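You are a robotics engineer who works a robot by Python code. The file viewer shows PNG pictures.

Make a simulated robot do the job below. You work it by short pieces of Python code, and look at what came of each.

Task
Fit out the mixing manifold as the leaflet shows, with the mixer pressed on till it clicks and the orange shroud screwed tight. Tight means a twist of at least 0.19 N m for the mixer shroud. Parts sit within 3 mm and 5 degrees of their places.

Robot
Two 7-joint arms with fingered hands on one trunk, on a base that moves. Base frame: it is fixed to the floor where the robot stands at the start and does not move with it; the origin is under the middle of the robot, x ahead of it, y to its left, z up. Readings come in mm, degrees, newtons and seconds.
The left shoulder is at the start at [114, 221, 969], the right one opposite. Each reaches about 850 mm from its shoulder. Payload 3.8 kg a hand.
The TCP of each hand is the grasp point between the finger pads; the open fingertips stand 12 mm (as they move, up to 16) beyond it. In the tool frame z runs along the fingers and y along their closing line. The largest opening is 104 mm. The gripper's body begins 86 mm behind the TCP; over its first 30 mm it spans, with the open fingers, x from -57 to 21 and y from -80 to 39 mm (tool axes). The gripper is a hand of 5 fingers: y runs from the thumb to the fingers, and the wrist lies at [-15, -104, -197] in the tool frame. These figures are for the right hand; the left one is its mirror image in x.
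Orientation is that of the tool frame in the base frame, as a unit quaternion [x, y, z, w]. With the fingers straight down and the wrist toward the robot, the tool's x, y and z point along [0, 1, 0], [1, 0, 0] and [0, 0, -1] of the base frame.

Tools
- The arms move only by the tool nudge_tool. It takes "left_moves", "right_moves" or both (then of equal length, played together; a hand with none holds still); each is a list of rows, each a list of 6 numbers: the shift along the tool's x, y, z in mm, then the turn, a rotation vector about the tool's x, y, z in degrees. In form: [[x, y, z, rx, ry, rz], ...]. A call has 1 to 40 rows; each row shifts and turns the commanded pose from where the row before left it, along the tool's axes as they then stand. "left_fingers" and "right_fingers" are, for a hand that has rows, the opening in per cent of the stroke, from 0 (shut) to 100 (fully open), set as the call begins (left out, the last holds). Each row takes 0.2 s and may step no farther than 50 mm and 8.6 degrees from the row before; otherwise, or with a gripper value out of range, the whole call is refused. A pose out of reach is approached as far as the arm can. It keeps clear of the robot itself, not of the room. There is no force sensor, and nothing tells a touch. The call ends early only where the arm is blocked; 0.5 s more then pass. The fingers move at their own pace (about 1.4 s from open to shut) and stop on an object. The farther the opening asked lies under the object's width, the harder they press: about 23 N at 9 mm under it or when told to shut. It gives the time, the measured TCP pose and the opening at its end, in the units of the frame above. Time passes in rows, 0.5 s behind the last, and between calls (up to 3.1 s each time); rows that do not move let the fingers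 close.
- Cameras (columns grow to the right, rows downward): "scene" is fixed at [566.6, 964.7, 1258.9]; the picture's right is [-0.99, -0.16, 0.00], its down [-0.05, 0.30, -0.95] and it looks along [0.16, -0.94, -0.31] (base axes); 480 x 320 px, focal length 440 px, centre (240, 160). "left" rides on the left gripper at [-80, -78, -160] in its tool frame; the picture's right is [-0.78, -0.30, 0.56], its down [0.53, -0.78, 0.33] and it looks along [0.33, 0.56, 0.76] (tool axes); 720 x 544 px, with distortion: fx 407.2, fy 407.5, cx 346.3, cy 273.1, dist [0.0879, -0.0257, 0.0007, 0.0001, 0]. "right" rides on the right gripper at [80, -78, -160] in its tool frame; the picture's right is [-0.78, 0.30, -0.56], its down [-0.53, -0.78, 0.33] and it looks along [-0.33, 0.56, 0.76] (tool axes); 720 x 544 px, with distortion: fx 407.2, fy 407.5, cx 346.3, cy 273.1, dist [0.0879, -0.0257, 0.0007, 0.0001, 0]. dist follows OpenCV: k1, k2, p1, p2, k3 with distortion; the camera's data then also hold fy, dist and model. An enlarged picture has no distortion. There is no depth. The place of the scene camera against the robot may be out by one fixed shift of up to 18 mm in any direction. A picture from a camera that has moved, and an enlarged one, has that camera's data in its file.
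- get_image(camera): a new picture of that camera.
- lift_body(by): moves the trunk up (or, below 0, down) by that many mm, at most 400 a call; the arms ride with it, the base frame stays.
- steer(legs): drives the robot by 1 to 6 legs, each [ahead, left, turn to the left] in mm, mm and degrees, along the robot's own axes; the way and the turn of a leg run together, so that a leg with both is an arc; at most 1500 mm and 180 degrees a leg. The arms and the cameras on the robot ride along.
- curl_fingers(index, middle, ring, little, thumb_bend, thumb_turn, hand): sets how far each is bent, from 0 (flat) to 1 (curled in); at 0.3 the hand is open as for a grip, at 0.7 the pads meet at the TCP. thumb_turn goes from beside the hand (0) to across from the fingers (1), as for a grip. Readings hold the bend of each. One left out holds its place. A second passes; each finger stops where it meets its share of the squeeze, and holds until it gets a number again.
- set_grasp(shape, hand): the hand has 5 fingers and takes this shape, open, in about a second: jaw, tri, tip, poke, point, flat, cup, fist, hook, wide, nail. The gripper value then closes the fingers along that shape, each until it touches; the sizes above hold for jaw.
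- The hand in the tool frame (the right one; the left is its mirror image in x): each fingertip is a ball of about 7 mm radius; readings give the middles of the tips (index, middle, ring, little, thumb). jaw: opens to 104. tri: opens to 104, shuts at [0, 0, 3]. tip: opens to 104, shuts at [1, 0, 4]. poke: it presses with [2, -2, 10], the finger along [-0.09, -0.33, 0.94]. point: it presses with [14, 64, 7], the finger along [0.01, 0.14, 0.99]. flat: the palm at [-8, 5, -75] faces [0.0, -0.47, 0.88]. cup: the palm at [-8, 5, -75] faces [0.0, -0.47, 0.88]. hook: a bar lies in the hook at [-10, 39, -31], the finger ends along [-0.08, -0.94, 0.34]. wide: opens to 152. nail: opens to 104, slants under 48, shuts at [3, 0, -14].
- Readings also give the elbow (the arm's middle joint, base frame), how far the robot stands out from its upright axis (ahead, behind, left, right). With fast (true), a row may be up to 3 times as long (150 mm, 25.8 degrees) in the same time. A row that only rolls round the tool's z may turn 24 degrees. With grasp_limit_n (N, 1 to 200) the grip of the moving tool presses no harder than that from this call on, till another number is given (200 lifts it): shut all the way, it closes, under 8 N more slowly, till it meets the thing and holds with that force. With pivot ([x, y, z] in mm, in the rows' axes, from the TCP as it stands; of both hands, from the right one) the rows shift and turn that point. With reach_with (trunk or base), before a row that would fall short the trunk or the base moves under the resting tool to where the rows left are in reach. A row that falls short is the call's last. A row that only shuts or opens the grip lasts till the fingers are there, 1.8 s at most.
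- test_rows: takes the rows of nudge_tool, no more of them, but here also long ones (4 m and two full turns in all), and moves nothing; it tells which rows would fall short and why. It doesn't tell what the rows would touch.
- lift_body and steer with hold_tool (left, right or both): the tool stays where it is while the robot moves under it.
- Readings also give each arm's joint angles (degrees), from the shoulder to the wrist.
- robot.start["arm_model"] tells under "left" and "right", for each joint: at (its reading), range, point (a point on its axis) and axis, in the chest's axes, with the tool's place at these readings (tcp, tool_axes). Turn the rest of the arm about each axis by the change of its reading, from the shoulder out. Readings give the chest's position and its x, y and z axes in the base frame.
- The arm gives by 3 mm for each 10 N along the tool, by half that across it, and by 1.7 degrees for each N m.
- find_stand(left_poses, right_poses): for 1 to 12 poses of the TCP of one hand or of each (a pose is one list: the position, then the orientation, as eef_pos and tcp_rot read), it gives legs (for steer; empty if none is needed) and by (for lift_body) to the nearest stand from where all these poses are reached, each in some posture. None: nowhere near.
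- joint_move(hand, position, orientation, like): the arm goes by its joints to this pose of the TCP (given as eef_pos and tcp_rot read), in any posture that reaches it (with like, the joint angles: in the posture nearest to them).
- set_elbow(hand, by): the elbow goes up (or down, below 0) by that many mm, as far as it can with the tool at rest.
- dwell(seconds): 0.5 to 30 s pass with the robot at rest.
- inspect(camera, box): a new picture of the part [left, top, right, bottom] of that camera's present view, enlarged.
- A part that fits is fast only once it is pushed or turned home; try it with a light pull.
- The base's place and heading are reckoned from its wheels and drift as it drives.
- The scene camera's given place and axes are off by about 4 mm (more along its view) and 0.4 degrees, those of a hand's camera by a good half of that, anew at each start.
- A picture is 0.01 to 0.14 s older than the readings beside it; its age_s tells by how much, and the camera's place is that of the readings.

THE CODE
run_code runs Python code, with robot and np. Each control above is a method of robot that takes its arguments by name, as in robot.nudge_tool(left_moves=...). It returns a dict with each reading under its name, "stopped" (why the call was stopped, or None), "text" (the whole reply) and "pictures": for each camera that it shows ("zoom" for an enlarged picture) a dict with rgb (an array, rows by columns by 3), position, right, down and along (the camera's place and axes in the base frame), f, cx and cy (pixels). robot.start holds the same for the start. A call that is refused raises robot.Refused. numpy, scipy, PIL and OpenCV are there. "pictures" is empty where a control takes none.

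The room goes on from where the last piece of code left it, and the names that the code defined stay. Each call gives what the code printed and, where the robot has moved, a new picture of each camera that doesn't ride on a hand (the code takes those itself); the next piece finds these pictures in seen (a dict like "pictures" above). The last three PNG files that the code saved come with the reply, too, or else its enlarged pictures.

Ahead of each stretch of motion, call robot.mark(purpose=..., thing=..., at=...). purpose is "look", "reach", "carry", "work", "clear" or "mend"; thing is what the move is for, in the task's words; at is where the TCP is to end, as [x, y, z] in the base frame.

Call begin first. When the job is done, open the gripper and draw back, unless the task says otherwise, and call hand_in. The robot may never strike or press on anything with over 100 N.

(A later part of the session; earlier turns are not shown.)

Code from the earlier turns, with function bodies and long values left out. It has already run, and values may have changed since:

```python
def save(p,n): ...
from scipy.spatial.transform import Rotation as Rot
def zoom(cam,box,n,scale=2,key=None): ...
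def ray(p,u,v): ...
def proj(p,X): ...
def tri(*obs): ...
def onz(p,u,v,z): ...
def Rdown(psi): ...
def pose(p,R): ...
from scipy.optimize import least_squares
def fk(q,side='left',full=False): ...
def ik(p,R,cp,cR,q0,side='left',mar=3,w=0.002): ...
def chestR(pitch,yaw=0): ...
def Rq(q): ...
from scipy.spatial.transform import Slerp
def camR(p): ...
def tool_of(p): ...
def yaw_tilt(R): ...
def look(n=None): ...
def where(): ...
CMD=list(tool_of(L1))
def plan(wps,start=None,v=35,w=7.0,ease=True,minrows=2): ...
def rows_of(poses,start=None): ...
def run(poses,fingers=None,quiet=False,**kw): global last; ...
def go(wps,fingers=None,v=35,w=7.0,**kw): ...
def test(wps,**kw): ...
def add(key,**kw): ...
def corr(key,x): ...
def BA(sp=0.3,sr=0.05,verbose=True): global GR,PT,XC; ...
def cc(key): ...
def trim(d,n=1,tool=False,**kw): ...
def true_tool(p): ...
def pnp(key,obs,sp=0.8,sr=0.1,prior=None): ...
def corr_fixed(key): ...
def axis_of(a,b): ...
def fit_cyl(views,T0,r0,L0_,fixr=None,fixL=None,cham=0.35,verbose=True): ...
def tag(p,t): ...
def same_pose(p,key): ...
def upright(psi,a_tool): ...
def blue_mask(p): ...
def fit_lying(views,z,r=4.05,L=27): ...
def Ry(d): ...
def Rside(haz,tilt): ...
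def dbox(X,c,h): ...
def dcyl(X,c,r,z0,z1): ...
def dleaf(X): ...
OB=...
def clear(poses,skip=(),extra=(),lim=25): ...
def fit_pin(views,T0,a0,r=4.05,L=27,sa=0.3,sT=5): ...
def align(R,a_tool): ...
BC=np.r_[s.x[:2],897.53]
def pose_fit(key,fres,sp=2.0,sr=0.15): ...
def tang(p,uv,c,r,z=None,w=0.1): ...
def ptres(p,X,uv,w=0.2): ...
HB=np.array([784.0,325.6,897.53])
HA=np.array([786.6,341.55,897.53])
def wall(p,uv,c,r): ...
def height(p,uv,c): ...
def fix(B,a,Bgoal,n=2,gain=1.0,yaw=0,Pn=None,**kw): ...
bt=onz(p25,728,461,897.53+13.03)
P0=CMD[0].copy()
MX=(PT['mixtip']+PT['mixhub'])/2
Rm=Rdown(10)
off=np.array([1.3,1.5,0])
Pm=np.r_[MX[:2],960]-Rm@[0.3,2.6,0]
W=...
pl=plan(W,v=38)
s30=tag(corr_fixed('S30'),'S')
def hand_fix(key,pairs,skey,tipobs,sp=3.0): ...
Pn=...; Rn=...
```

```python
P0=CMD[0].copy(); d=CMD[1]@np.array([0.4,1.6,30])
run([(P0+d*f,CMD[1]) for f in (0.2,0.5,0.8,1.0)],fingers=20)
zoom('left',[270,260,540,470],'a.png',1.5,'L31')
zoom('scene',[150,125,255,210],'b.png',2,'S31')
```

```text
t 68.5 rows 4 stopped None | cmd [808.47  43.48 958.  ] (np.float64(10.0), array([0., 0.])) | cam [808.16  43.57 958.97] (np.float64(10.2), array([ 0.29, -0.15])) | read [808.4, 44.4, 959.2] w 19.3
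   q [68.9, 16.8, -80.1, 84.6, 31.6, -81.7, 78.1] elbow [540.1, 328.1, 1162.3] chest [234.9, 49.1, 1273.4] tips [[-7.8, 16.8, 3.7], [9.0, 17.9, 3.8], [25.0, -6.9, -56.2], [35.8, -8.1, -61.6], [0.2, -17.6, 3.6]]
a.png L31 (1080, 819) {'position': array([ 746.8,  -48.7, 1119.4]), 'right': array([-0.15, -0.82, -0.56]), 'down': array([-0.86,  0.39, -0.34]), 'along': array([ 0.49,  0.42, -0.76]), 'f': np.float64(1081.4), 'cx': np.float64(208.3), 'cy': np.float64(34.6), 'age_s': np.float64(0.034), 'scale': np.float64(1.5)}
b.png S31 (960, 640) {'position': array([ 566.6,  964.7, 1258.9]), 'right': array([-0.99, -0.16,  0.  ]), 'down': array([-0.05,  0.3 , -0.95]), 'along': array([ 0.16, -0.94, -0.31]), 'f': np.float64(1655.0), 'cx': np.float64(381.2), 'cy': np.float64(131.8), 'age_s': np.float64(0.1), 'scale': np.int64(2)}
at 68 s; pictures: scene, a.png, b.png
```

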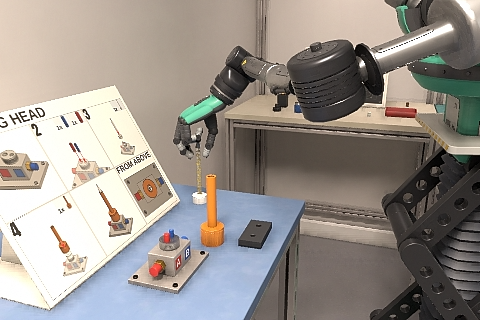

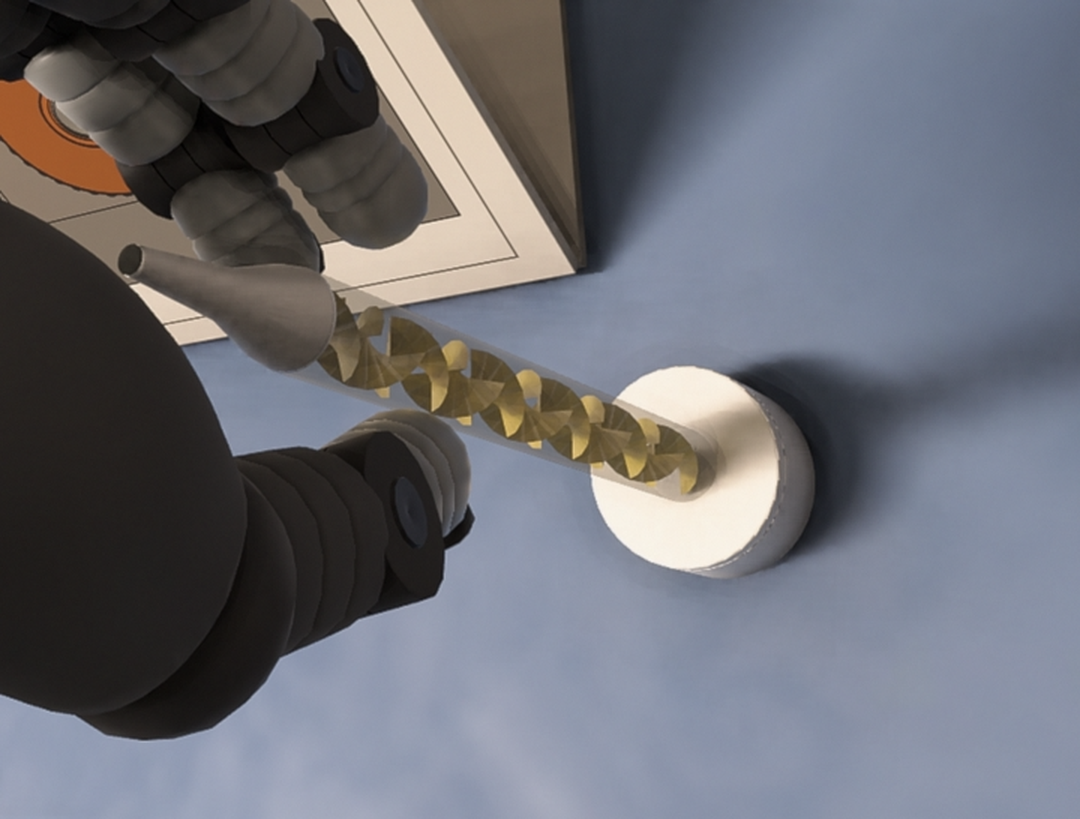

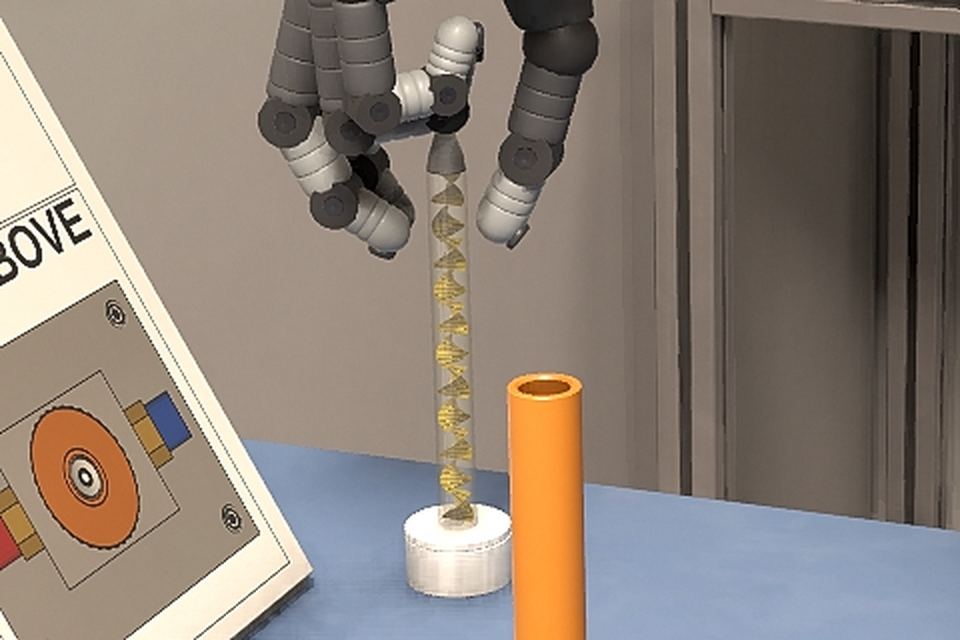

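```python
p31,Pn,Rn=hand_fix('L31',[(PT['mixtip'],(131,261),0.25),(PT['mixhub'],(685,468),0.4)],'S31',[((8.8,17.8,3.7),(386,229)),((0.2,-17.6,3.2),(502,218))])
g=Rn.T@(np.r_[MX[:2],Pn[2]-3.5]-Pn); print(Pn,'tube in tool',g)
d=np.array([g[0]-0.3,g[1]-2.6,0])
P0=CMD[0]+CMD[1]@d
if np.linalg.norm(d)>0.7: run([(P0,CMD[1])])
trim([0,0,0],fingers=0,grasp_limit_n=7)
zoom('left',[270,260,540,470],'a.png',1.5,'L32')
zoom('scene',[150,125,255,210],'b.png',2,'S32')
```

```text
pose L31 [-0.34 -0.84  0.11  0.08  0.01 -0.  ] res [ 0.8  0.7 -0.4  0.6  0.1  0.7  2.4  0.9]
[807.82  42.74 959.09] tube in tool [-0.74  0.21  3.5 ]
t 69.0 rows 1 stopped None | cmd [806.29  42.04 958.  ] (np.float64(10.0), array([0., 0.])) | cam [804.17  42.31 959.11] (np.float64(10.17), array([ 0.2 , -0.19])) | read [805.7, 42.2, 960.1] w 20.1
   q [68.8, 16.8, -80.1, 85.1, 31.4, -82.1, 78.4] elbow [540.1, 328.1, 1162.3] chest [234.8, 49.1, 1273.4] tips [[-7.8, 16.8, 3.7], [9.4, 17.7, 3.7], [25.0, -6.9, -56.2], [35.8, -8.1, -61.6], [0.2, -17.5, 2.9]]
t 70.5 rows 1 stopped None | cmd [806.29  42.04 958.  ] (np.float64(10.0), array([0., 0.])) | cam [804.13  42.55 958.98] (np.float64(10.19), array([ 0.17, -0.19])) | read [805.6, 42.5, 959.9] w 5.1
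   q [68.8, 16.8, -80.1, 85.1, 31.4, -82.1, 78.4] elbow [540.1, 328.1, 1162.3] chest [234.8, 49.1, 1273.4] tips [[-8.9, 5.4, 4.1], [7.9, 9.4, 3.8], [25.3, -6.9, -59.6], [35.9, -7.4, -66.8], [0.1, -9.7, 1.6]]
a.png L32 (1080, 819) {'position': array([ 743.1,  -49.6, 1119.6]), 'right': array([-0.15, -0.82, -0.55]), 'down': array([-0.86,  0.39, -0.34]), 'along': array([ 0.49,  0.42, -0.76]), 'f': np.float64(1081.4), 'cx': np.float64(208.3), 'cy': np.float64(34.6), 'age_s': np.float64(0.044), 'scale': np.float64(1.5)}
b.png S32 (960, 640) {'position': array([ 566.6,  964.7, 1258.9]), 'right': array([-0.99, -0.16,  0.  ]), 'down': array([-0.05,  0.3 , -0.95]), 'along': array([ 0.16, -0.94, -0.31]), 'f': np.float64(1655.0), 'cx': np.float64(381.2), 'cy': np.float64(131.8), 'age_s': np.float64(0.077), 'scale': np.int64(2)}
at 71 s; pictures: scene, a.png, b.png
```

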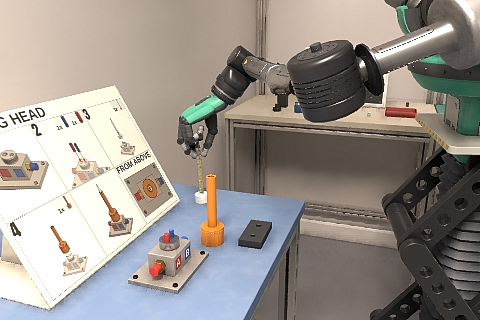

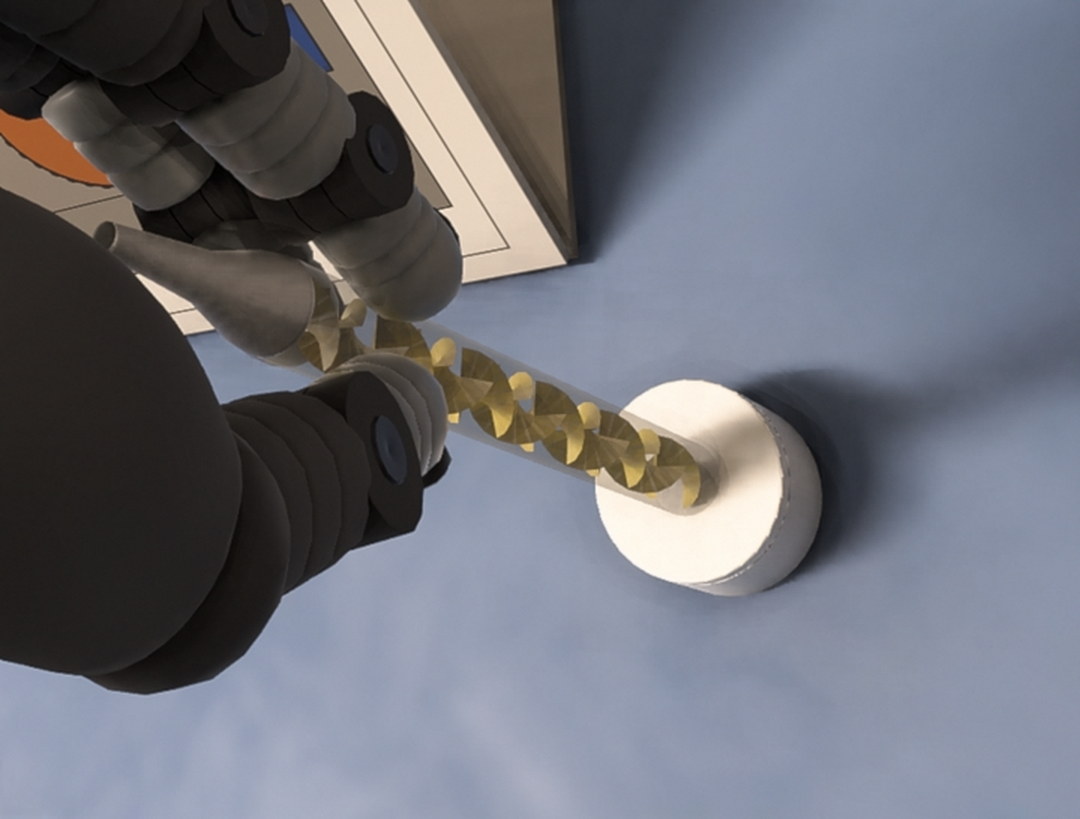

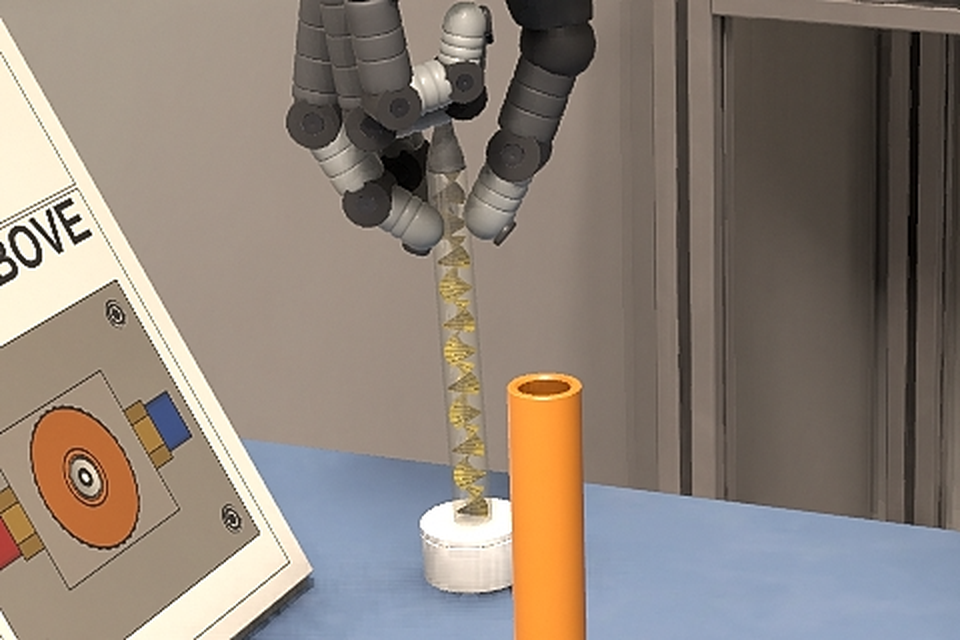

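```python
OB.pop('mix')
def Rax(az,deg): return Rot.from_rotvec(np.radians(deg)*np.array([np.cos(np.radians(az)),np.sin(np.radians(az)),0])).as_matrix()
Rv=Rax(17,52)@Rdown(0); print(Rv[:,2])
sl=Slerp([0,1],Rot.from_matrix([CMD[1],Rv]))
MIXS=[((0,-2,110),18),((0,0,60),6)]
W=[(CMD[0]+[0,0,22],CMD[1]),(np.array([808,85,1020.]),sl(0.4).as_matrix()),(np.array([812,165,1045.]),Rv)]
pl=[(CMD[0]+[0,0,5],CMD[1])]; pl+=plan(W,start=pl[0],v=28); clear(pl,extra=MIXS)
r=robot.test_rows(left_moves=rows_of(pl)); print(r['text'][:300])
if 'every row is in reach' in r['text']:
    robot.mark(purpose='carry',thing='mixer',at=[785,333,1017])
    run(pl)
    p=corr_fixed('S32'); u,v=proj(seen['scene'],CMD[0]+Rv@[0,-2,118]-[5,12,0]); print(u,v)
    zoom('scene',[int(u)-36,int(v)-26,int(u)+36,int(v)+22],'b.png',2,'S33')
    zoom('left',[270,260,540,470],'a.png',1.5,'L33')
```

```text
[-0.23  0.75 -0.62]
rows 12 near: [(-4.6, ('table', 'x0'), 0), (22.6, ('shr', 'x0'), 9)]
every row is in reach
left fingertips at the last pose, as now bent (base frame): [[814.0, 163.0, 1036.0], [819.0, 174.0, 1048.0], [820.0, 135.0, 1104.0], [822.0, 138.0, 1116.0], [800.0, 165.0, 1048.0]]
t 73.3 rows 12 stopped None | cmd [ 812.  165. 1045.] (np.float64(6.34), array([-13.2 ,  43.18])) | cam [ 811.75  163.06 1047.08] (np.float64(6.2), array([-13.  ,  43.17])) | read [812.3, 163.4, 1046.9] w 4.6
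   q [85.6, 7.0, -92.9, 66.2, 39.9, -107.4, 37.3] elbow [566.2, 281.2, 1242.2] chest [235.2, 48.5, 1275.7] tips [[-8.9, 5.4, 4.1], [8.7, 8.5, 4.0], [25.3, -4.3, -65.8], [36.8, -6.5, -70.3], [0.1, -9.7, 1.6]]
190.94029400417514 184.01457766763136
b.png S33 (960, 640) {'position': array([ 566.6,  964.7, 1258.9]), 'right': array([-0.99, -0.16,  0.  ]), 'down': array([-0.05,  0.3 , -0.95]), 'along': array([ 0.16, -0.94, -0.31]), 'f': np.float64(2930.6), 'cx': np.float64(573.3), 'cy': np.float64(13.3), 'age_s': np.float64(0.067), 'scale': np.int64(2)}
a.png L33 (1080, 819) {'position': array([ 766. ,  -18.1, 1102.8]), 'right': array([-0.5 , -0.12, -0.86]), 'down': array([-0.77,  0.52,  0.38]), 'along': array([ 0.4 ,  0.85, -0.35]), 'f': np.float64(1081.4), 'cx': np.float64(208.3), 'cy': np.float64(34.6), 'age_s': np.float64(0.034), 'scale': np.float64(1.5)}
at 73 s; pictures: scene, b.png, a.png
```

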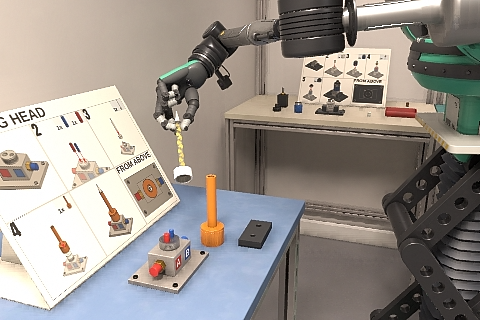

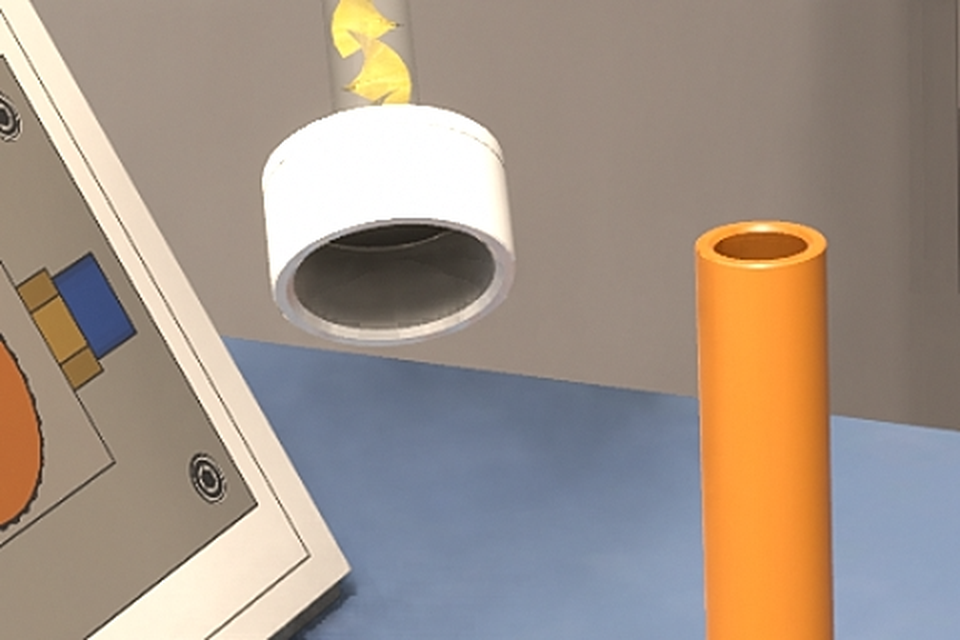

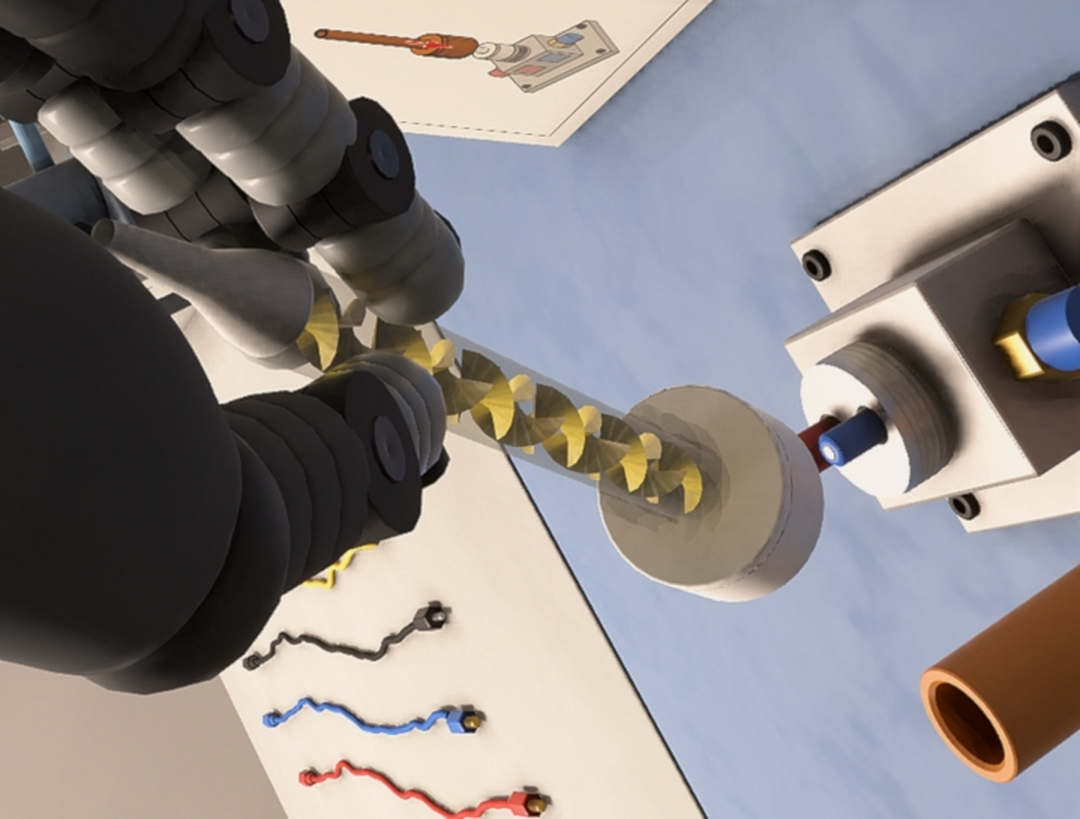

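```python
s33=tag(corr_fixed('S33'),'S')
p33=pose_fit('L33',lambda p:ptres(p,bt,(830,452),.3)+ptres(p,PT['shtop'],(969,724),.2)+ptres(p,PT['plBL'],(791,243),.4)+ptres(p,PT['blkBL'],(785,343),.4),sp=2.5)
Pn,Rn=true_tool(p33)
def fit_rod(obs,B0,a0,sa=0.3):
    """obs: (cam, distance up from the foot, uv, weight) points on the axis -> foot, axis (down)"""
    b1=np.cross(a0,[0.3,0.5,0.8]);b1/=np.linalg.norm(b1);b2=np.cross(a0,b1)
    def ax(x): v=a0+b1*x[3]+b2*x[4];return v/np.linalg.norm(v)
    def f(x):
        r=list(x[3:]/sa)
        for p,s_,uv,w in obs: r+=ptres(p,x[:3]-ax(x)*s_,uv,w)
        return np.array(r)
    s=least_squares(f,np.r_[B0,0,0]);print('rod res',np.round(s.fun[2:],1));return s.x[:3],ax(s.x)
B,a=fit_rod([(p33,159.3,(103,235),.15),(p33,17,(690,486),.25),(s33,0,(393,281),.25)],Pn+Rn@[0,0,118],Rn[:,2])
a_t=Rn.T@a; b_t=Rn.T@(B-Pn); print(a_t,b_t,Rn.T@(B-159.3*a-Pn),'off',CMD[0]-Pn)
CM=np.array([785.45,333.9,897.53])
Ri=align(Rdown(15),a_t); off=np.array([1.5,0.5,-0.5]); Pi=CM+[0,0,13+9]-Ri@b_t+off
sl=Slerp([0,1],Rot.from_matrix([CMD[1],Ri]))
W=[(np.array([803,255,1052.]),sl(0.55).as_matrix()),(Pi+[0,-5,9],Ri),(Pi,Ri)]
pl=plan(W,v=28); clear(pl,extra=[(b_t+[0,0,-12],18)],skip=('boss','block','fit'))
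print([np.round(P_+R_@b_t) for P_,R_ in pl])
run(pl)
zoom('left',[270,260,570,490],'a.png',1.5,'L34')
zoom('scene',[140,203,206,251],'b.png',2,'S34')
zoom('scene',[105,110,240,255],'c.png',2,'S34w')
```

```text
pose L33 [ 0.19  0.13 -1.13  0.05 -0.    0.03] res [-0.5  0.   0.2 -0.1  0.2  0.4  0.1 -0.2]
rod res [ 0.1  0.  -0.7 -0.5  0.7  0.3]
[-0.01 -0.06  1.  ] [ -0.38  -4.04 118.3 ] [  1.16   4.76 -40.74] off [ 0.08  1.83 -0.96]
rows 11 near: []
[array([781., 257., 970.]), array([782., 265., 966.]), array([783., 275., 959.]), array([783., 285., 953.]), array([784., 293., 947.]), array([786., 301., 942.]), array([785., 311., 938.]), array([784., 319., 934.]), array([784., 326., 930.]), array([787., 330., 927.]), array([787., 334., 919.])]
t 75.9 rows 11 stopped None | cmd [ 784.73  333.01 1037.38] (np.float64(14.98), array([2.92, 1.35])) | cam [ 782.69  330.38 1039.37] (np.float64(14.98), array([3.22, 1.08])) | read [783.8, 331.5, 1039.4] w 4.2
   q [70.5, 65.3, -72.2, 111.8, 45.0, -72.3, 64.9] elbow [411.3, 526.0, 1227.1] chest [236.7, 49.7, 1273.0] tips [[-7.8, 6.6, 4.2], [8.7, 8.5, 4.0], [25.3, -4.3, -65.8], [36.8, -6.5, -70.3], [0.6, -10.7, 3.0]]
a.png L34 (1080, 819) {'position': array([ 721.2,  230. , 1194.8]), 'right': array([-0.05, -0.82, -0.58]), 'down': array([-0.87,  0.32, -0.38]), 'along': array([ 0.49,  0.48, -0.73]), 'f': np.float64(991.1), 'cx': np.float64(186.5), 'cy': np.float64(31.7), 'age_s': np.float64(0.026), 'scale': np.float64(1.5)}
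b.png S34 (960, 640) {'position': array([ 566.6,  964.7, 1258.9]), 'right': array([-0.99, -0.16,  0.  ]), 'down': array([-0.05,  0.3 , -0.95]), 'along': array([ 0.16, -0.94, -0.31]), 'f': np.float64(2930.6), 'cx': np.float64(686.7), 'cy': np.float64(-286.7), 'age_s': np.float64(0.126), 'scale': np.int64(2)}
c.png S34w (960, 640) {'position': array([ 566.6,  964.7, 1258.9]), 'right': array([-0.99, -0.16,  0.  ]), 'down': array([-0.05,  0.3 , -0.95]), 'along': array([ 0.16, -0.94, -0.31]), 'f': np.float64(970.1), 'cx': np.float64(389.0), 'cy': np.float64(110.3), 'age_s': np.float64(0.126), 'scale': np.int64(2)}
at 76 s; pictures: scene, a.png, b.png, c.png
```

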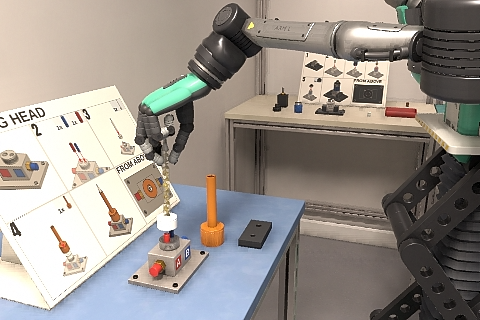

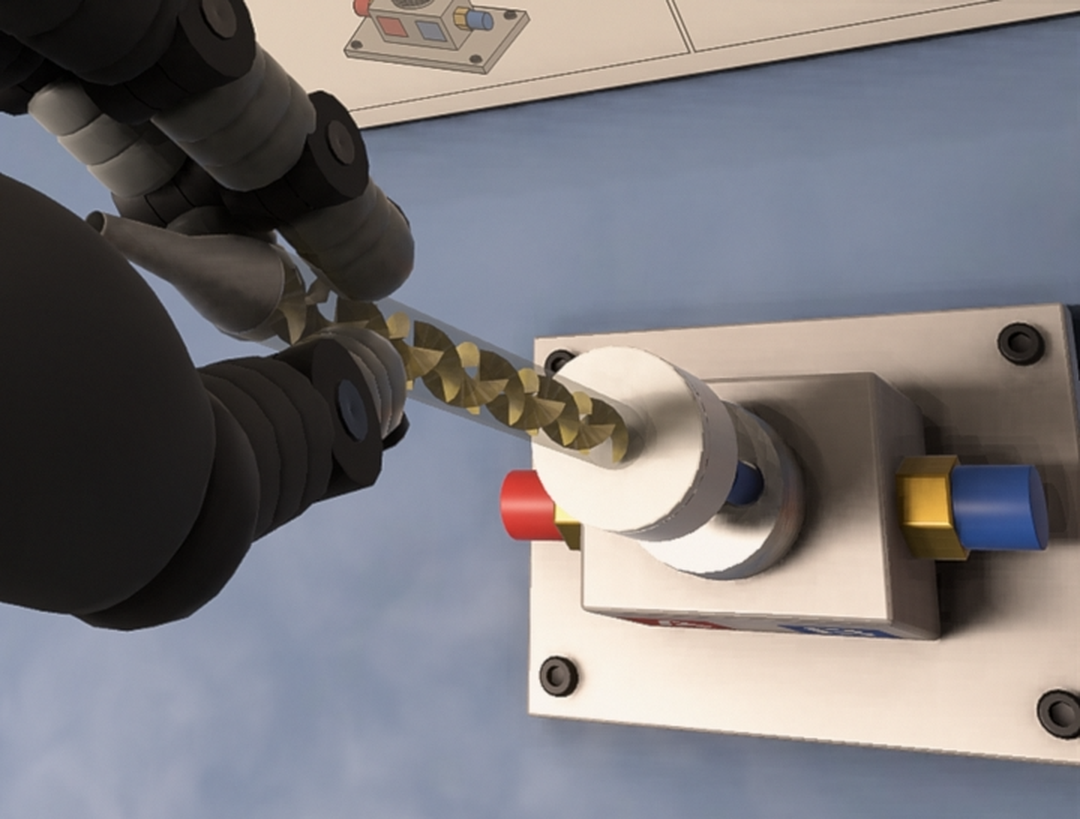

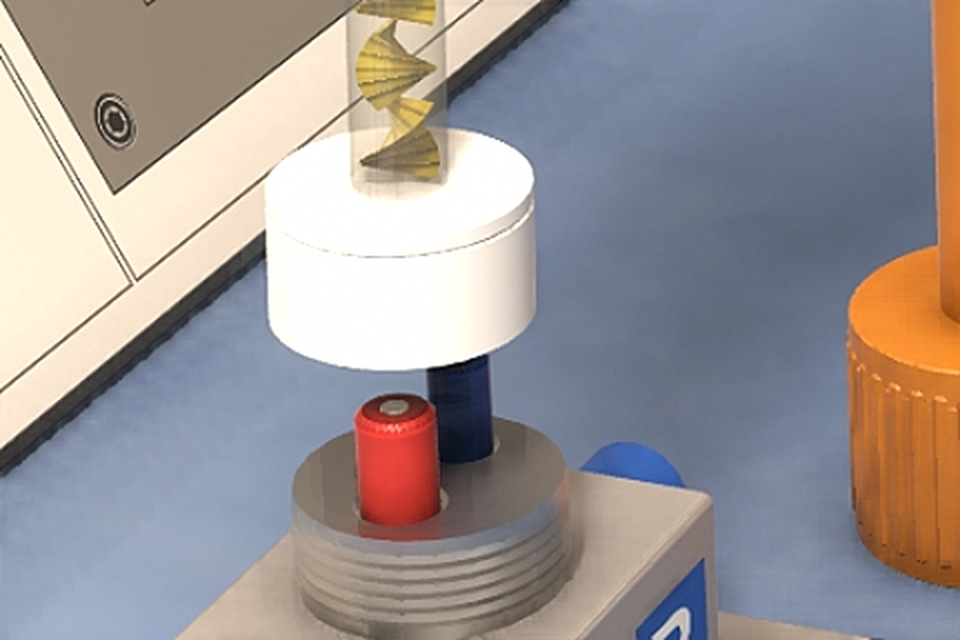

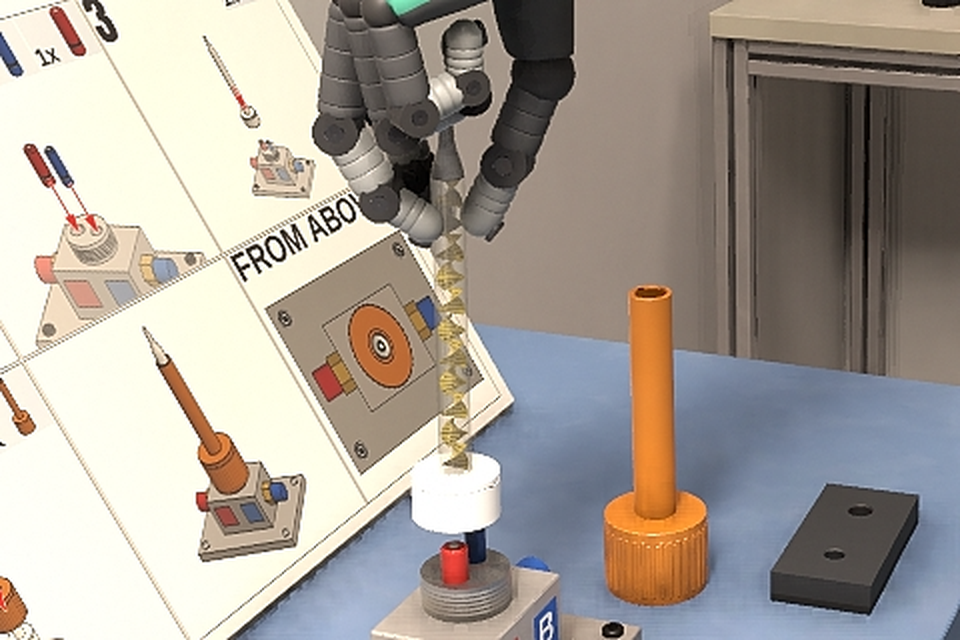

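```python
zoom('left',[420,355,540,455],'a.png',1.5,'L34b')
```

```text
a.png L34b (1080, 819) {'position': array([ 721.2,  230. , 1194.8]), 'right': array([-0.05, -0.82, -0.58]), 'down': array([-0.87,  0.32, -0.38]), 'along': array([ 0.49,  0.48, -0.73]), 'f': np.float64(2264.5), 'cx': np.float64(-368.7), 'cy': np.float64(-445.5), 'age_s': np.float64(0.026), 'scale': np.float64(1.5)}
at 76 s; pictures: a.png
```

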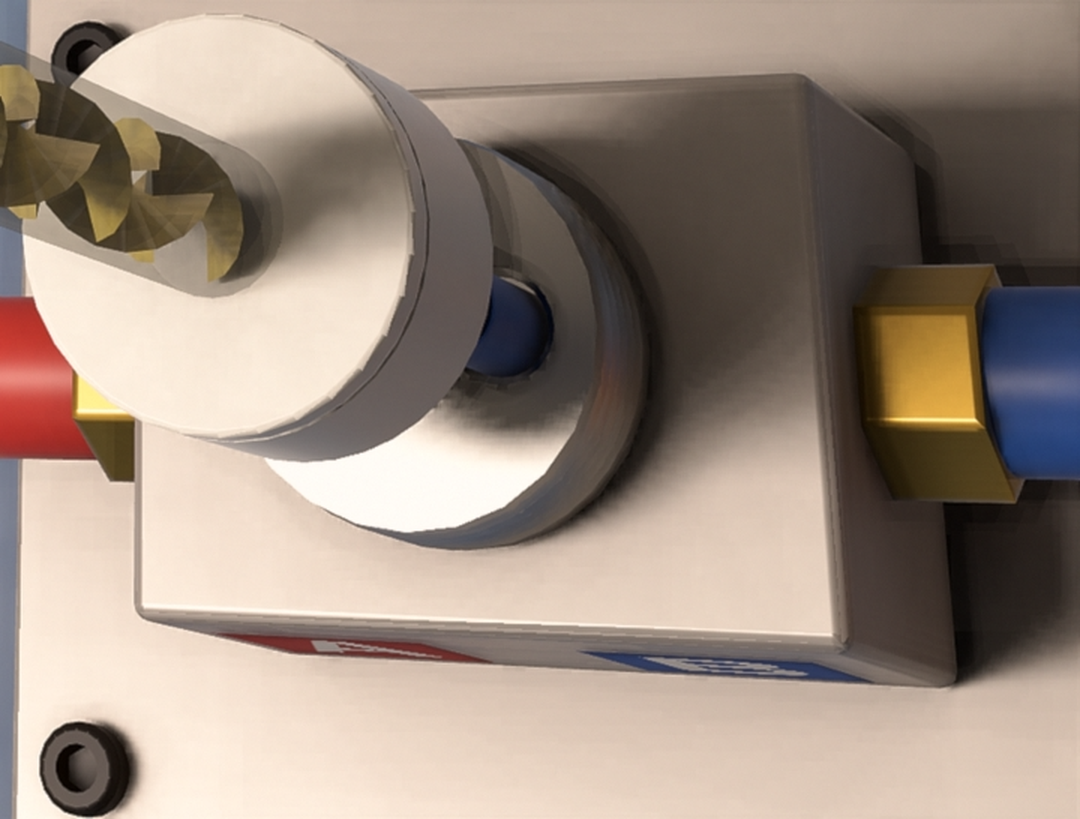

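```python
def circ(p,uv,C,a,r,w=0.15):
    o,d=ray(p,*uv); X=o+d*((C-o)@a)/(d@a); rad=X-C; n=np.linalg.norm(rad); t=np.cross(a,rad/n)
    m=np.cross(t,d); m/=np.linalg.norm(m)
    return [(n-r)*abs(m@rad/n)/w]
def side(p,uv,C,a,r,w=0.15):
    o,d=ray(p,*uv); n=np.cross(d,a); n/=np.linalg.norm(n); return [(abs((o-C)@n)-r)/w]
def fit_part(fres,B0,a0,extra0=(),sa=0.2):
    b1=np.cross(a0,[0.3,0.5,0.8]);b1/=np.linalg.norm(b1);b2=np.cross(a0,b1)
    def ax(x): v=a0+b1*x[3]+b2*x[4];return v/np.linalg.norm(v)
    s=least_squares(lambda x:np.r_[x[3:5]/sa,fres(x[:3],ax(x),*x[5:])],np.r_[B0,0,0,extra0]);print('part res',np.round(s.fun[2:],1),s.x[5:]);return s.x[:3],ax(s.x)
DN=np.array([0,0,-1.])
def bossres(p,pts): return sum([circ(p,uv,BC,DN,17.05) for uv in pts],[])
p34=pose_fit('L34b',lambda p:bossres(p,[(268,462),(330,512),(405,532),(470,522),(530,488),(584,412),(596,330),(578,250)])+ptres(p,PT['blkFR'],(841,639),.4)+ptres(p,PT['blkFL'],(141,607),.4)+ptres(p,PT['blkBR'],(803,76),.5)+circ(p,(553,325),HB,DN,4.9,.25)+circ(p,(500,388),HB,DN,4.9,.25),sp=2.5)
p34w=same_pose(p34,'L34'); s34=tag(corr_fixed('S34'),'S'); s34w=tag(corr_fixed('S34w'),'S'); Pn,Rn=true_tool(p34)
print('scene boss',np.round(bossres(s34,[(293,492),(569,472),(430,540),(330,443),(540,428)]),1))
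def fr(B,a,r,h):
    res=[]
    for uv in [(215,13),(130,37),(24,240),(60,352),(205,437),(310,412),(400,300),(410,180),(340,58)]: res+=circ(p34,uv,B-a*h,a,r)
    for uv in [(493,260),(465,370),(400,432),(310,461),(455,135)]: res+=circ(p34,uv,B,a,r)
    for uv in [(265,200),(268,310),(535,180),(537,295)]: res+=side(s34,uv,B,a,r,.2)
    for uv in [(400,370),(330,360),(480,353)]: res+=circ(s34,uv,B,a,r,.2)
    for uv in [(310,141),(490,138)]: res+=circ(s34,uv,B-a*h,a,r,.25)
    res+=ptres(p34w,B-a*159.3,(96,221),.3)+ptres(s34w,B-a*132,(447,176),.8)
    return res+[(h-17.2)/.3]
B,a=fit_part(fr,CM+[0,0,22],DN,(16.3,17.2)); print('foot',B-CM,'tilt',np.degrees(a[:2]),'tool',Rn.T@(B-Pn),Rn.T@(B-159.3*a-Pn))
```

```text
pose L34b [-0.23 -0.05  1.36 -0.    0.06  0.01] res [-0.3  0.   0.3  0.1  0.4  0.7 -0.5 -0.6  0.2  1.2  0.5  1.2 -0.2  0.8  0.1  0.5]
scene boss [-1.8  3.3  0.  -3.5  2. ]
part res [ 0.1  0.  -0.1  0.7  0.3 -0.  -0.8 -0.4 -0.3  0.   0.8 -1.2 -0.7  1.2 -0.9  0.1  1.1  0.5  1.3 -1.2  0.1  0.7 -1.3 -0.1  0.7 -0.8 -0.7  0.6] [16.42 17.39]
foot [ 2.3  -0.29 22.8 ] tilt [1.17 0.34] tool [  1.34  -1.06 120.58] [  1.87   4.83 -38.61]
at 76 s; pictures: none, as the robot has not moved
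```

```python
CM=np.array([785.3,333.9,897.53])
fix(B,a,CM+[0,0,16],n=2,Pn=Pn)
zoom('left',[410,340,530,440],'a.png',1.5,'L35b')
zoom('scene',[140,203,206,251],'b.png',2,'S35')
zoom('left',[270,260,570,490],'c.png',1.5,'L35')
```

```text
t 76.7 rows 2 stopped None | cmd [ 784.75  334.02 1030.68] (np.float64(14.99), array([1.74, 1.01])) | cam [ 782.62  331.23 1031.39] (np.float64(15.0), array([2.15, 1.04])) | read [783.1, 331.3, 1031.7] w 4.3
   q [72.0, 65.0, -74.7, 110.7, 45.9, -71.5, 65.0] elbow [416.7, 524.4, 1228.8] chest [236.5, 49.9, 1273.3] tips [[-7.8, 6.6, 4.2], [8.7, 8.5, 4.0], [25.3, -4.3, -65.8], [36.8, -6.5, -70.3], [0.1, -9.8, 2.9]]
a.png L35b (1080, 819) {'position': array([ 724.1,  230.9, 1188. ]), 'right': array([-0.06, -0.82, -0.57]), 'down': array([-0.88,  0.32, -0.36]), 'along': array([ 0.48,  0.48, -0.73]), 'f': np.float64(2258.9), 'cx': np.float64(-314.3), 'cy': np.float64(-364.0), 'age_s': np.float64(0.04), 'scale': np.float64(1.5)}
b.png S35 (960, 640) {'position': array([ 566.6,  964.7, 1258.9]), 'right': array([-0.99, -0.16,  0.  ]), 'down': array([-0.05,  0.3 , -0.95]), 'along': array([ 0.16, -0.94, -0.31]), 'f': np.float64(2930.6), 'cx': np.float64(686.7), 'cy': np.float64(-286.7), 'age_s': np.float64(0.073), 'scale': np.int64(2)}
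c.png L35 (1080, 819) {'position': array([ 724.1,  230.9, 1188. ]), 'right': array([-0.06, -0.82, -0.57]), 'down': array([-0.88,  0.32, -0.36]), 'along': array([ 0.48,  0.48, -0.73]), 'f': np.float64(991.1), 'cx': np.float64(186.5), 'cy': np.float64(31.7), 'age_s': np.float64(0.04), 'scale': np.float64(1.5)}
at 77 s; pictures: scene, a.png, b.png, c.png
```

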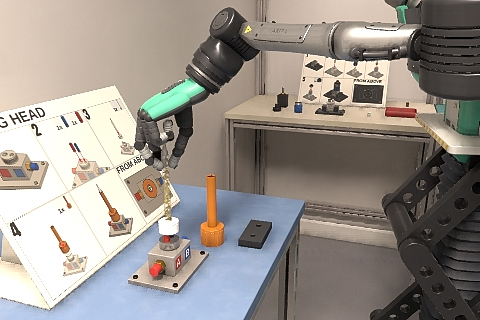

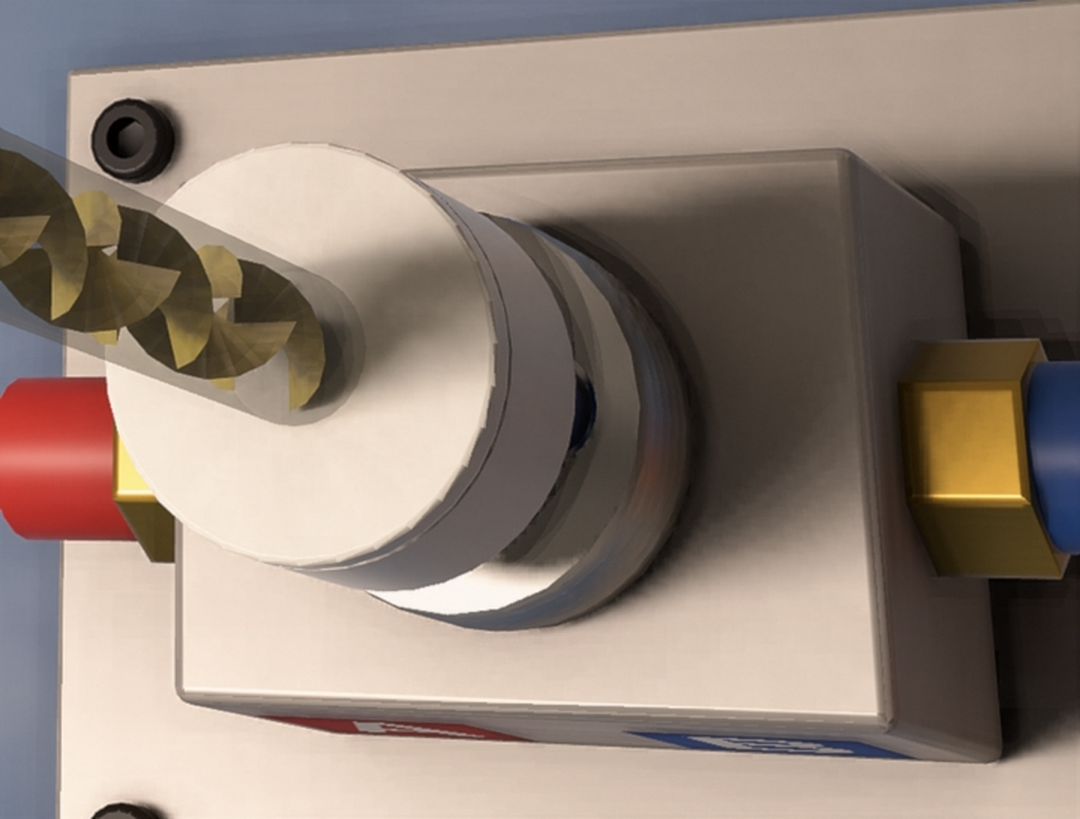

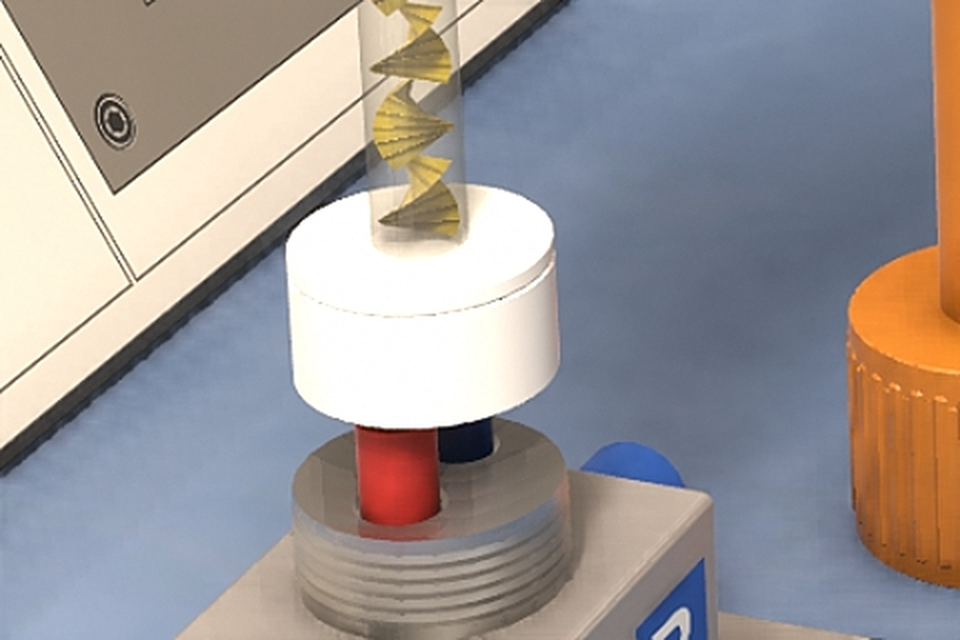

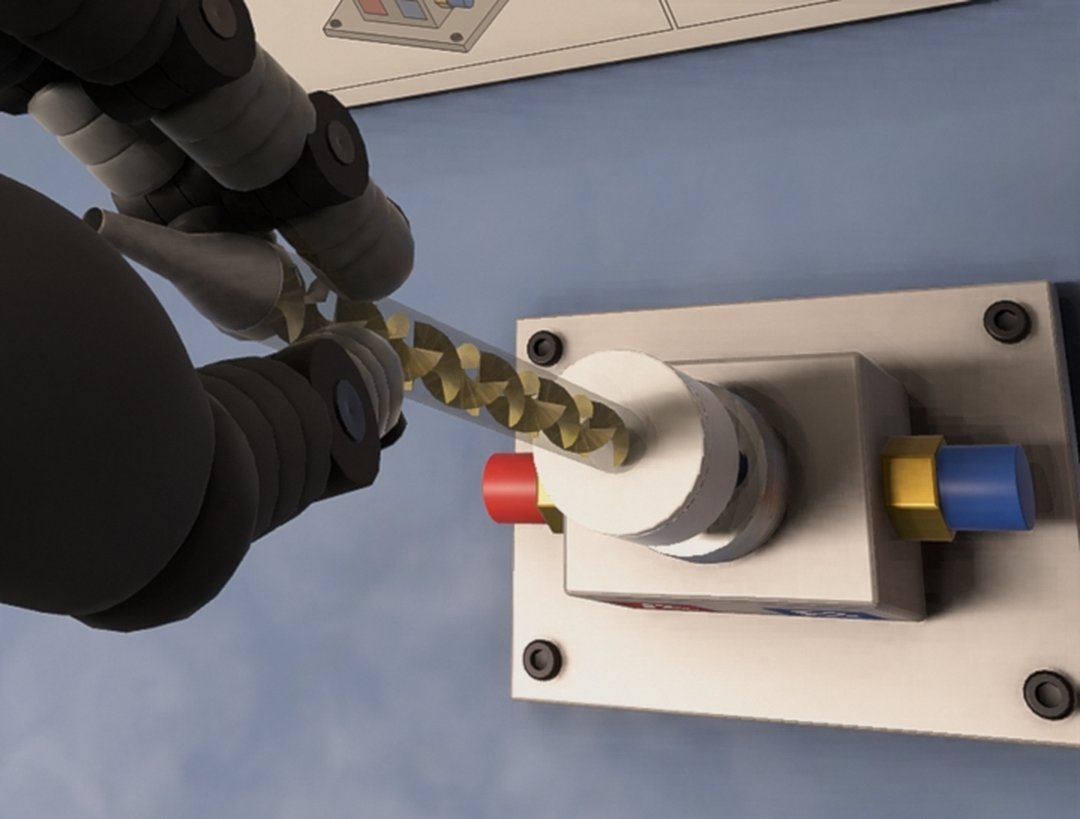

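```python
BC=np.array([785.35,333.8,897.53])
p35=pose_fit('L35b',lambda p:bossres(p,[(372,594),(447,614),(510,606),(572,573),(626,497),(639,410),(621,330)])+ptres(p,PT['blkFR'],(886,722),.4)+ptres(p,PT['blkFL'],(182,691),.4)+ptres(p,PT['blkBR'],(847,151),.5)+circ(p,(596,408),HB,DN,4.9,.25),sp=2.5)
p35w=same_pose(p35,'L35'); s35=tag(corr_fixed('S35'),'S'); Pn,Rn=true_tool(p35)
def fr(B,a,r,h):
    res=[]
    for uv in [(300,142),(215,165),(107,370),(142,478),(290,566),(393,541),(485,428),(494,310),(424,186)]: res+=circ(p35,uv,B-a*h,a,r)
    for uv in [(576,390),(549,497),(483,561),(393,590),(538,262)]: res+=circ(p35,uv,B,a,r)
    for uv in [(287,260),(293,370),(555,240),(560,350)]: res+=side(s35,uv,B,a,r,.2)
    for uv in [(425,429),(355,420),(500,412)]: res+=circ(s35,uv,B,a,r,.2)
    for uv in [(330,200),(510,193)]: res+=circ(s35,uv,B-a*h,a,r,.25)
    res+=ptres(p35w,B-a*159.3,(93,219),.3)+side(s35,(358,20),B,a,6.05,.3)+side(s35,(456,20),B,a,6.05,.3)
    return res+[(h-17.3)/.2]
B,a=fit_part(fr,CM+[0,0,16],DN,(16.4,17.3)); print('foot',B-CM,'tilt',np.degrees(a[:2]),'tool',Rn.T@(B-Pn),Rn.T@(B-159.3*a-Pn))
```

```text
pose L35b [-0.03 -0.85  1.93 -0.01  0.03  0.02] res [-0.8 -0.4  0.1  1.   0.7 -0.8 -0.9  0.2  0.1  0.5  0.5 -0.1  0.3  0.4]
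part res [-0.5 -0.4  0.2  0.7  0.7  0.5  0.1 -0.2 -0.1 -0.3  0.5 -1.3 -0.6  1.3 -0.8  0.2  0.  -0.6  1.5 -1.3  0.4  1.6 -1.   0.2  0.9 -0.7 -0.4  0.2] [16.47 17.34]
foot [-0.31 -0.47 14.99] tilt [-0.27  0.04] tool [  1.4   -1.77 120.85] [  2.32   5.38 -38.28]
at 77 s; pictures: none, as the robot has not moved
```

```python
robot.mark(purpose='work',thing='mixer pressed on',at=[float(x) for x in CMD[0]+[0,0,-19]])
P0=CMD[0].copy(); run([(P0+[0.3,0.5,-z],CMD[1]) for z in (1.2,3.2,6,9.5,13,15)])
zoom('left',[270,260,570,490],'a.png',1.5,'L36')
zoom('scene',[140,203,206,251],'b.png',2,'S36')
```

```text
t 78.1 rows 6 stopped None | cmd [ 785.05  334.52 1015.68] (np.float64(14.99), array([1.74, 1.01])) | cam [ 783.01  333.35 1017.72] (np.float64(15.05), array([2.25, 0.89])) | read [783.3, 335.7, 1017.8] w 4.1
   q [70.4, 65.1, -75.1, 110.1, 44.4, -69.7, 65.5] elbow [414.5, 524.5, 1223.3] chest [234.9, 50.4, 1275.0] tips [[-7.8, 6.6, 4.2], [8.7, 8.5, 4.0], [25.3, -4.3, -65.8], [36.8, -6.5, -70.3], [0.0, -9.9, 1.5]]
a.png L36 (1080, 819) {'position': array([ 724.3,  233.4, 1174.5]), 'right': array([-0.06, -0.82, -0.57]), 'down': array([-0.87,  0.32, -0.36]), 'along': array([ 0.48,  0.48, -0.74]), 'f': np.float64(991.1), 'cx': np.float64(186.5), 'cy': np.float64(31.7), 'age_s': np.float64(0.052), 'scale': np.float64(1.5)}
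b.png S36 (960, 640) {'position': array([ 566.6,  964.7, 1258.9]), 'right': array([-0.99, -0.16,  0.  ]), 'down': array([-0.05,  0.3 , -0.95]), 'along': array([ 0.16, -0.94, -0.31]), 'f': np.float64(2930.6), 'cx': np.float64(686.7), 'cy': np.float64(-286.7), 'age_s': np.float64(0.118), 'scale': np.int64(2)}
at 78 s; pictures: scene, a.png, b.png
```

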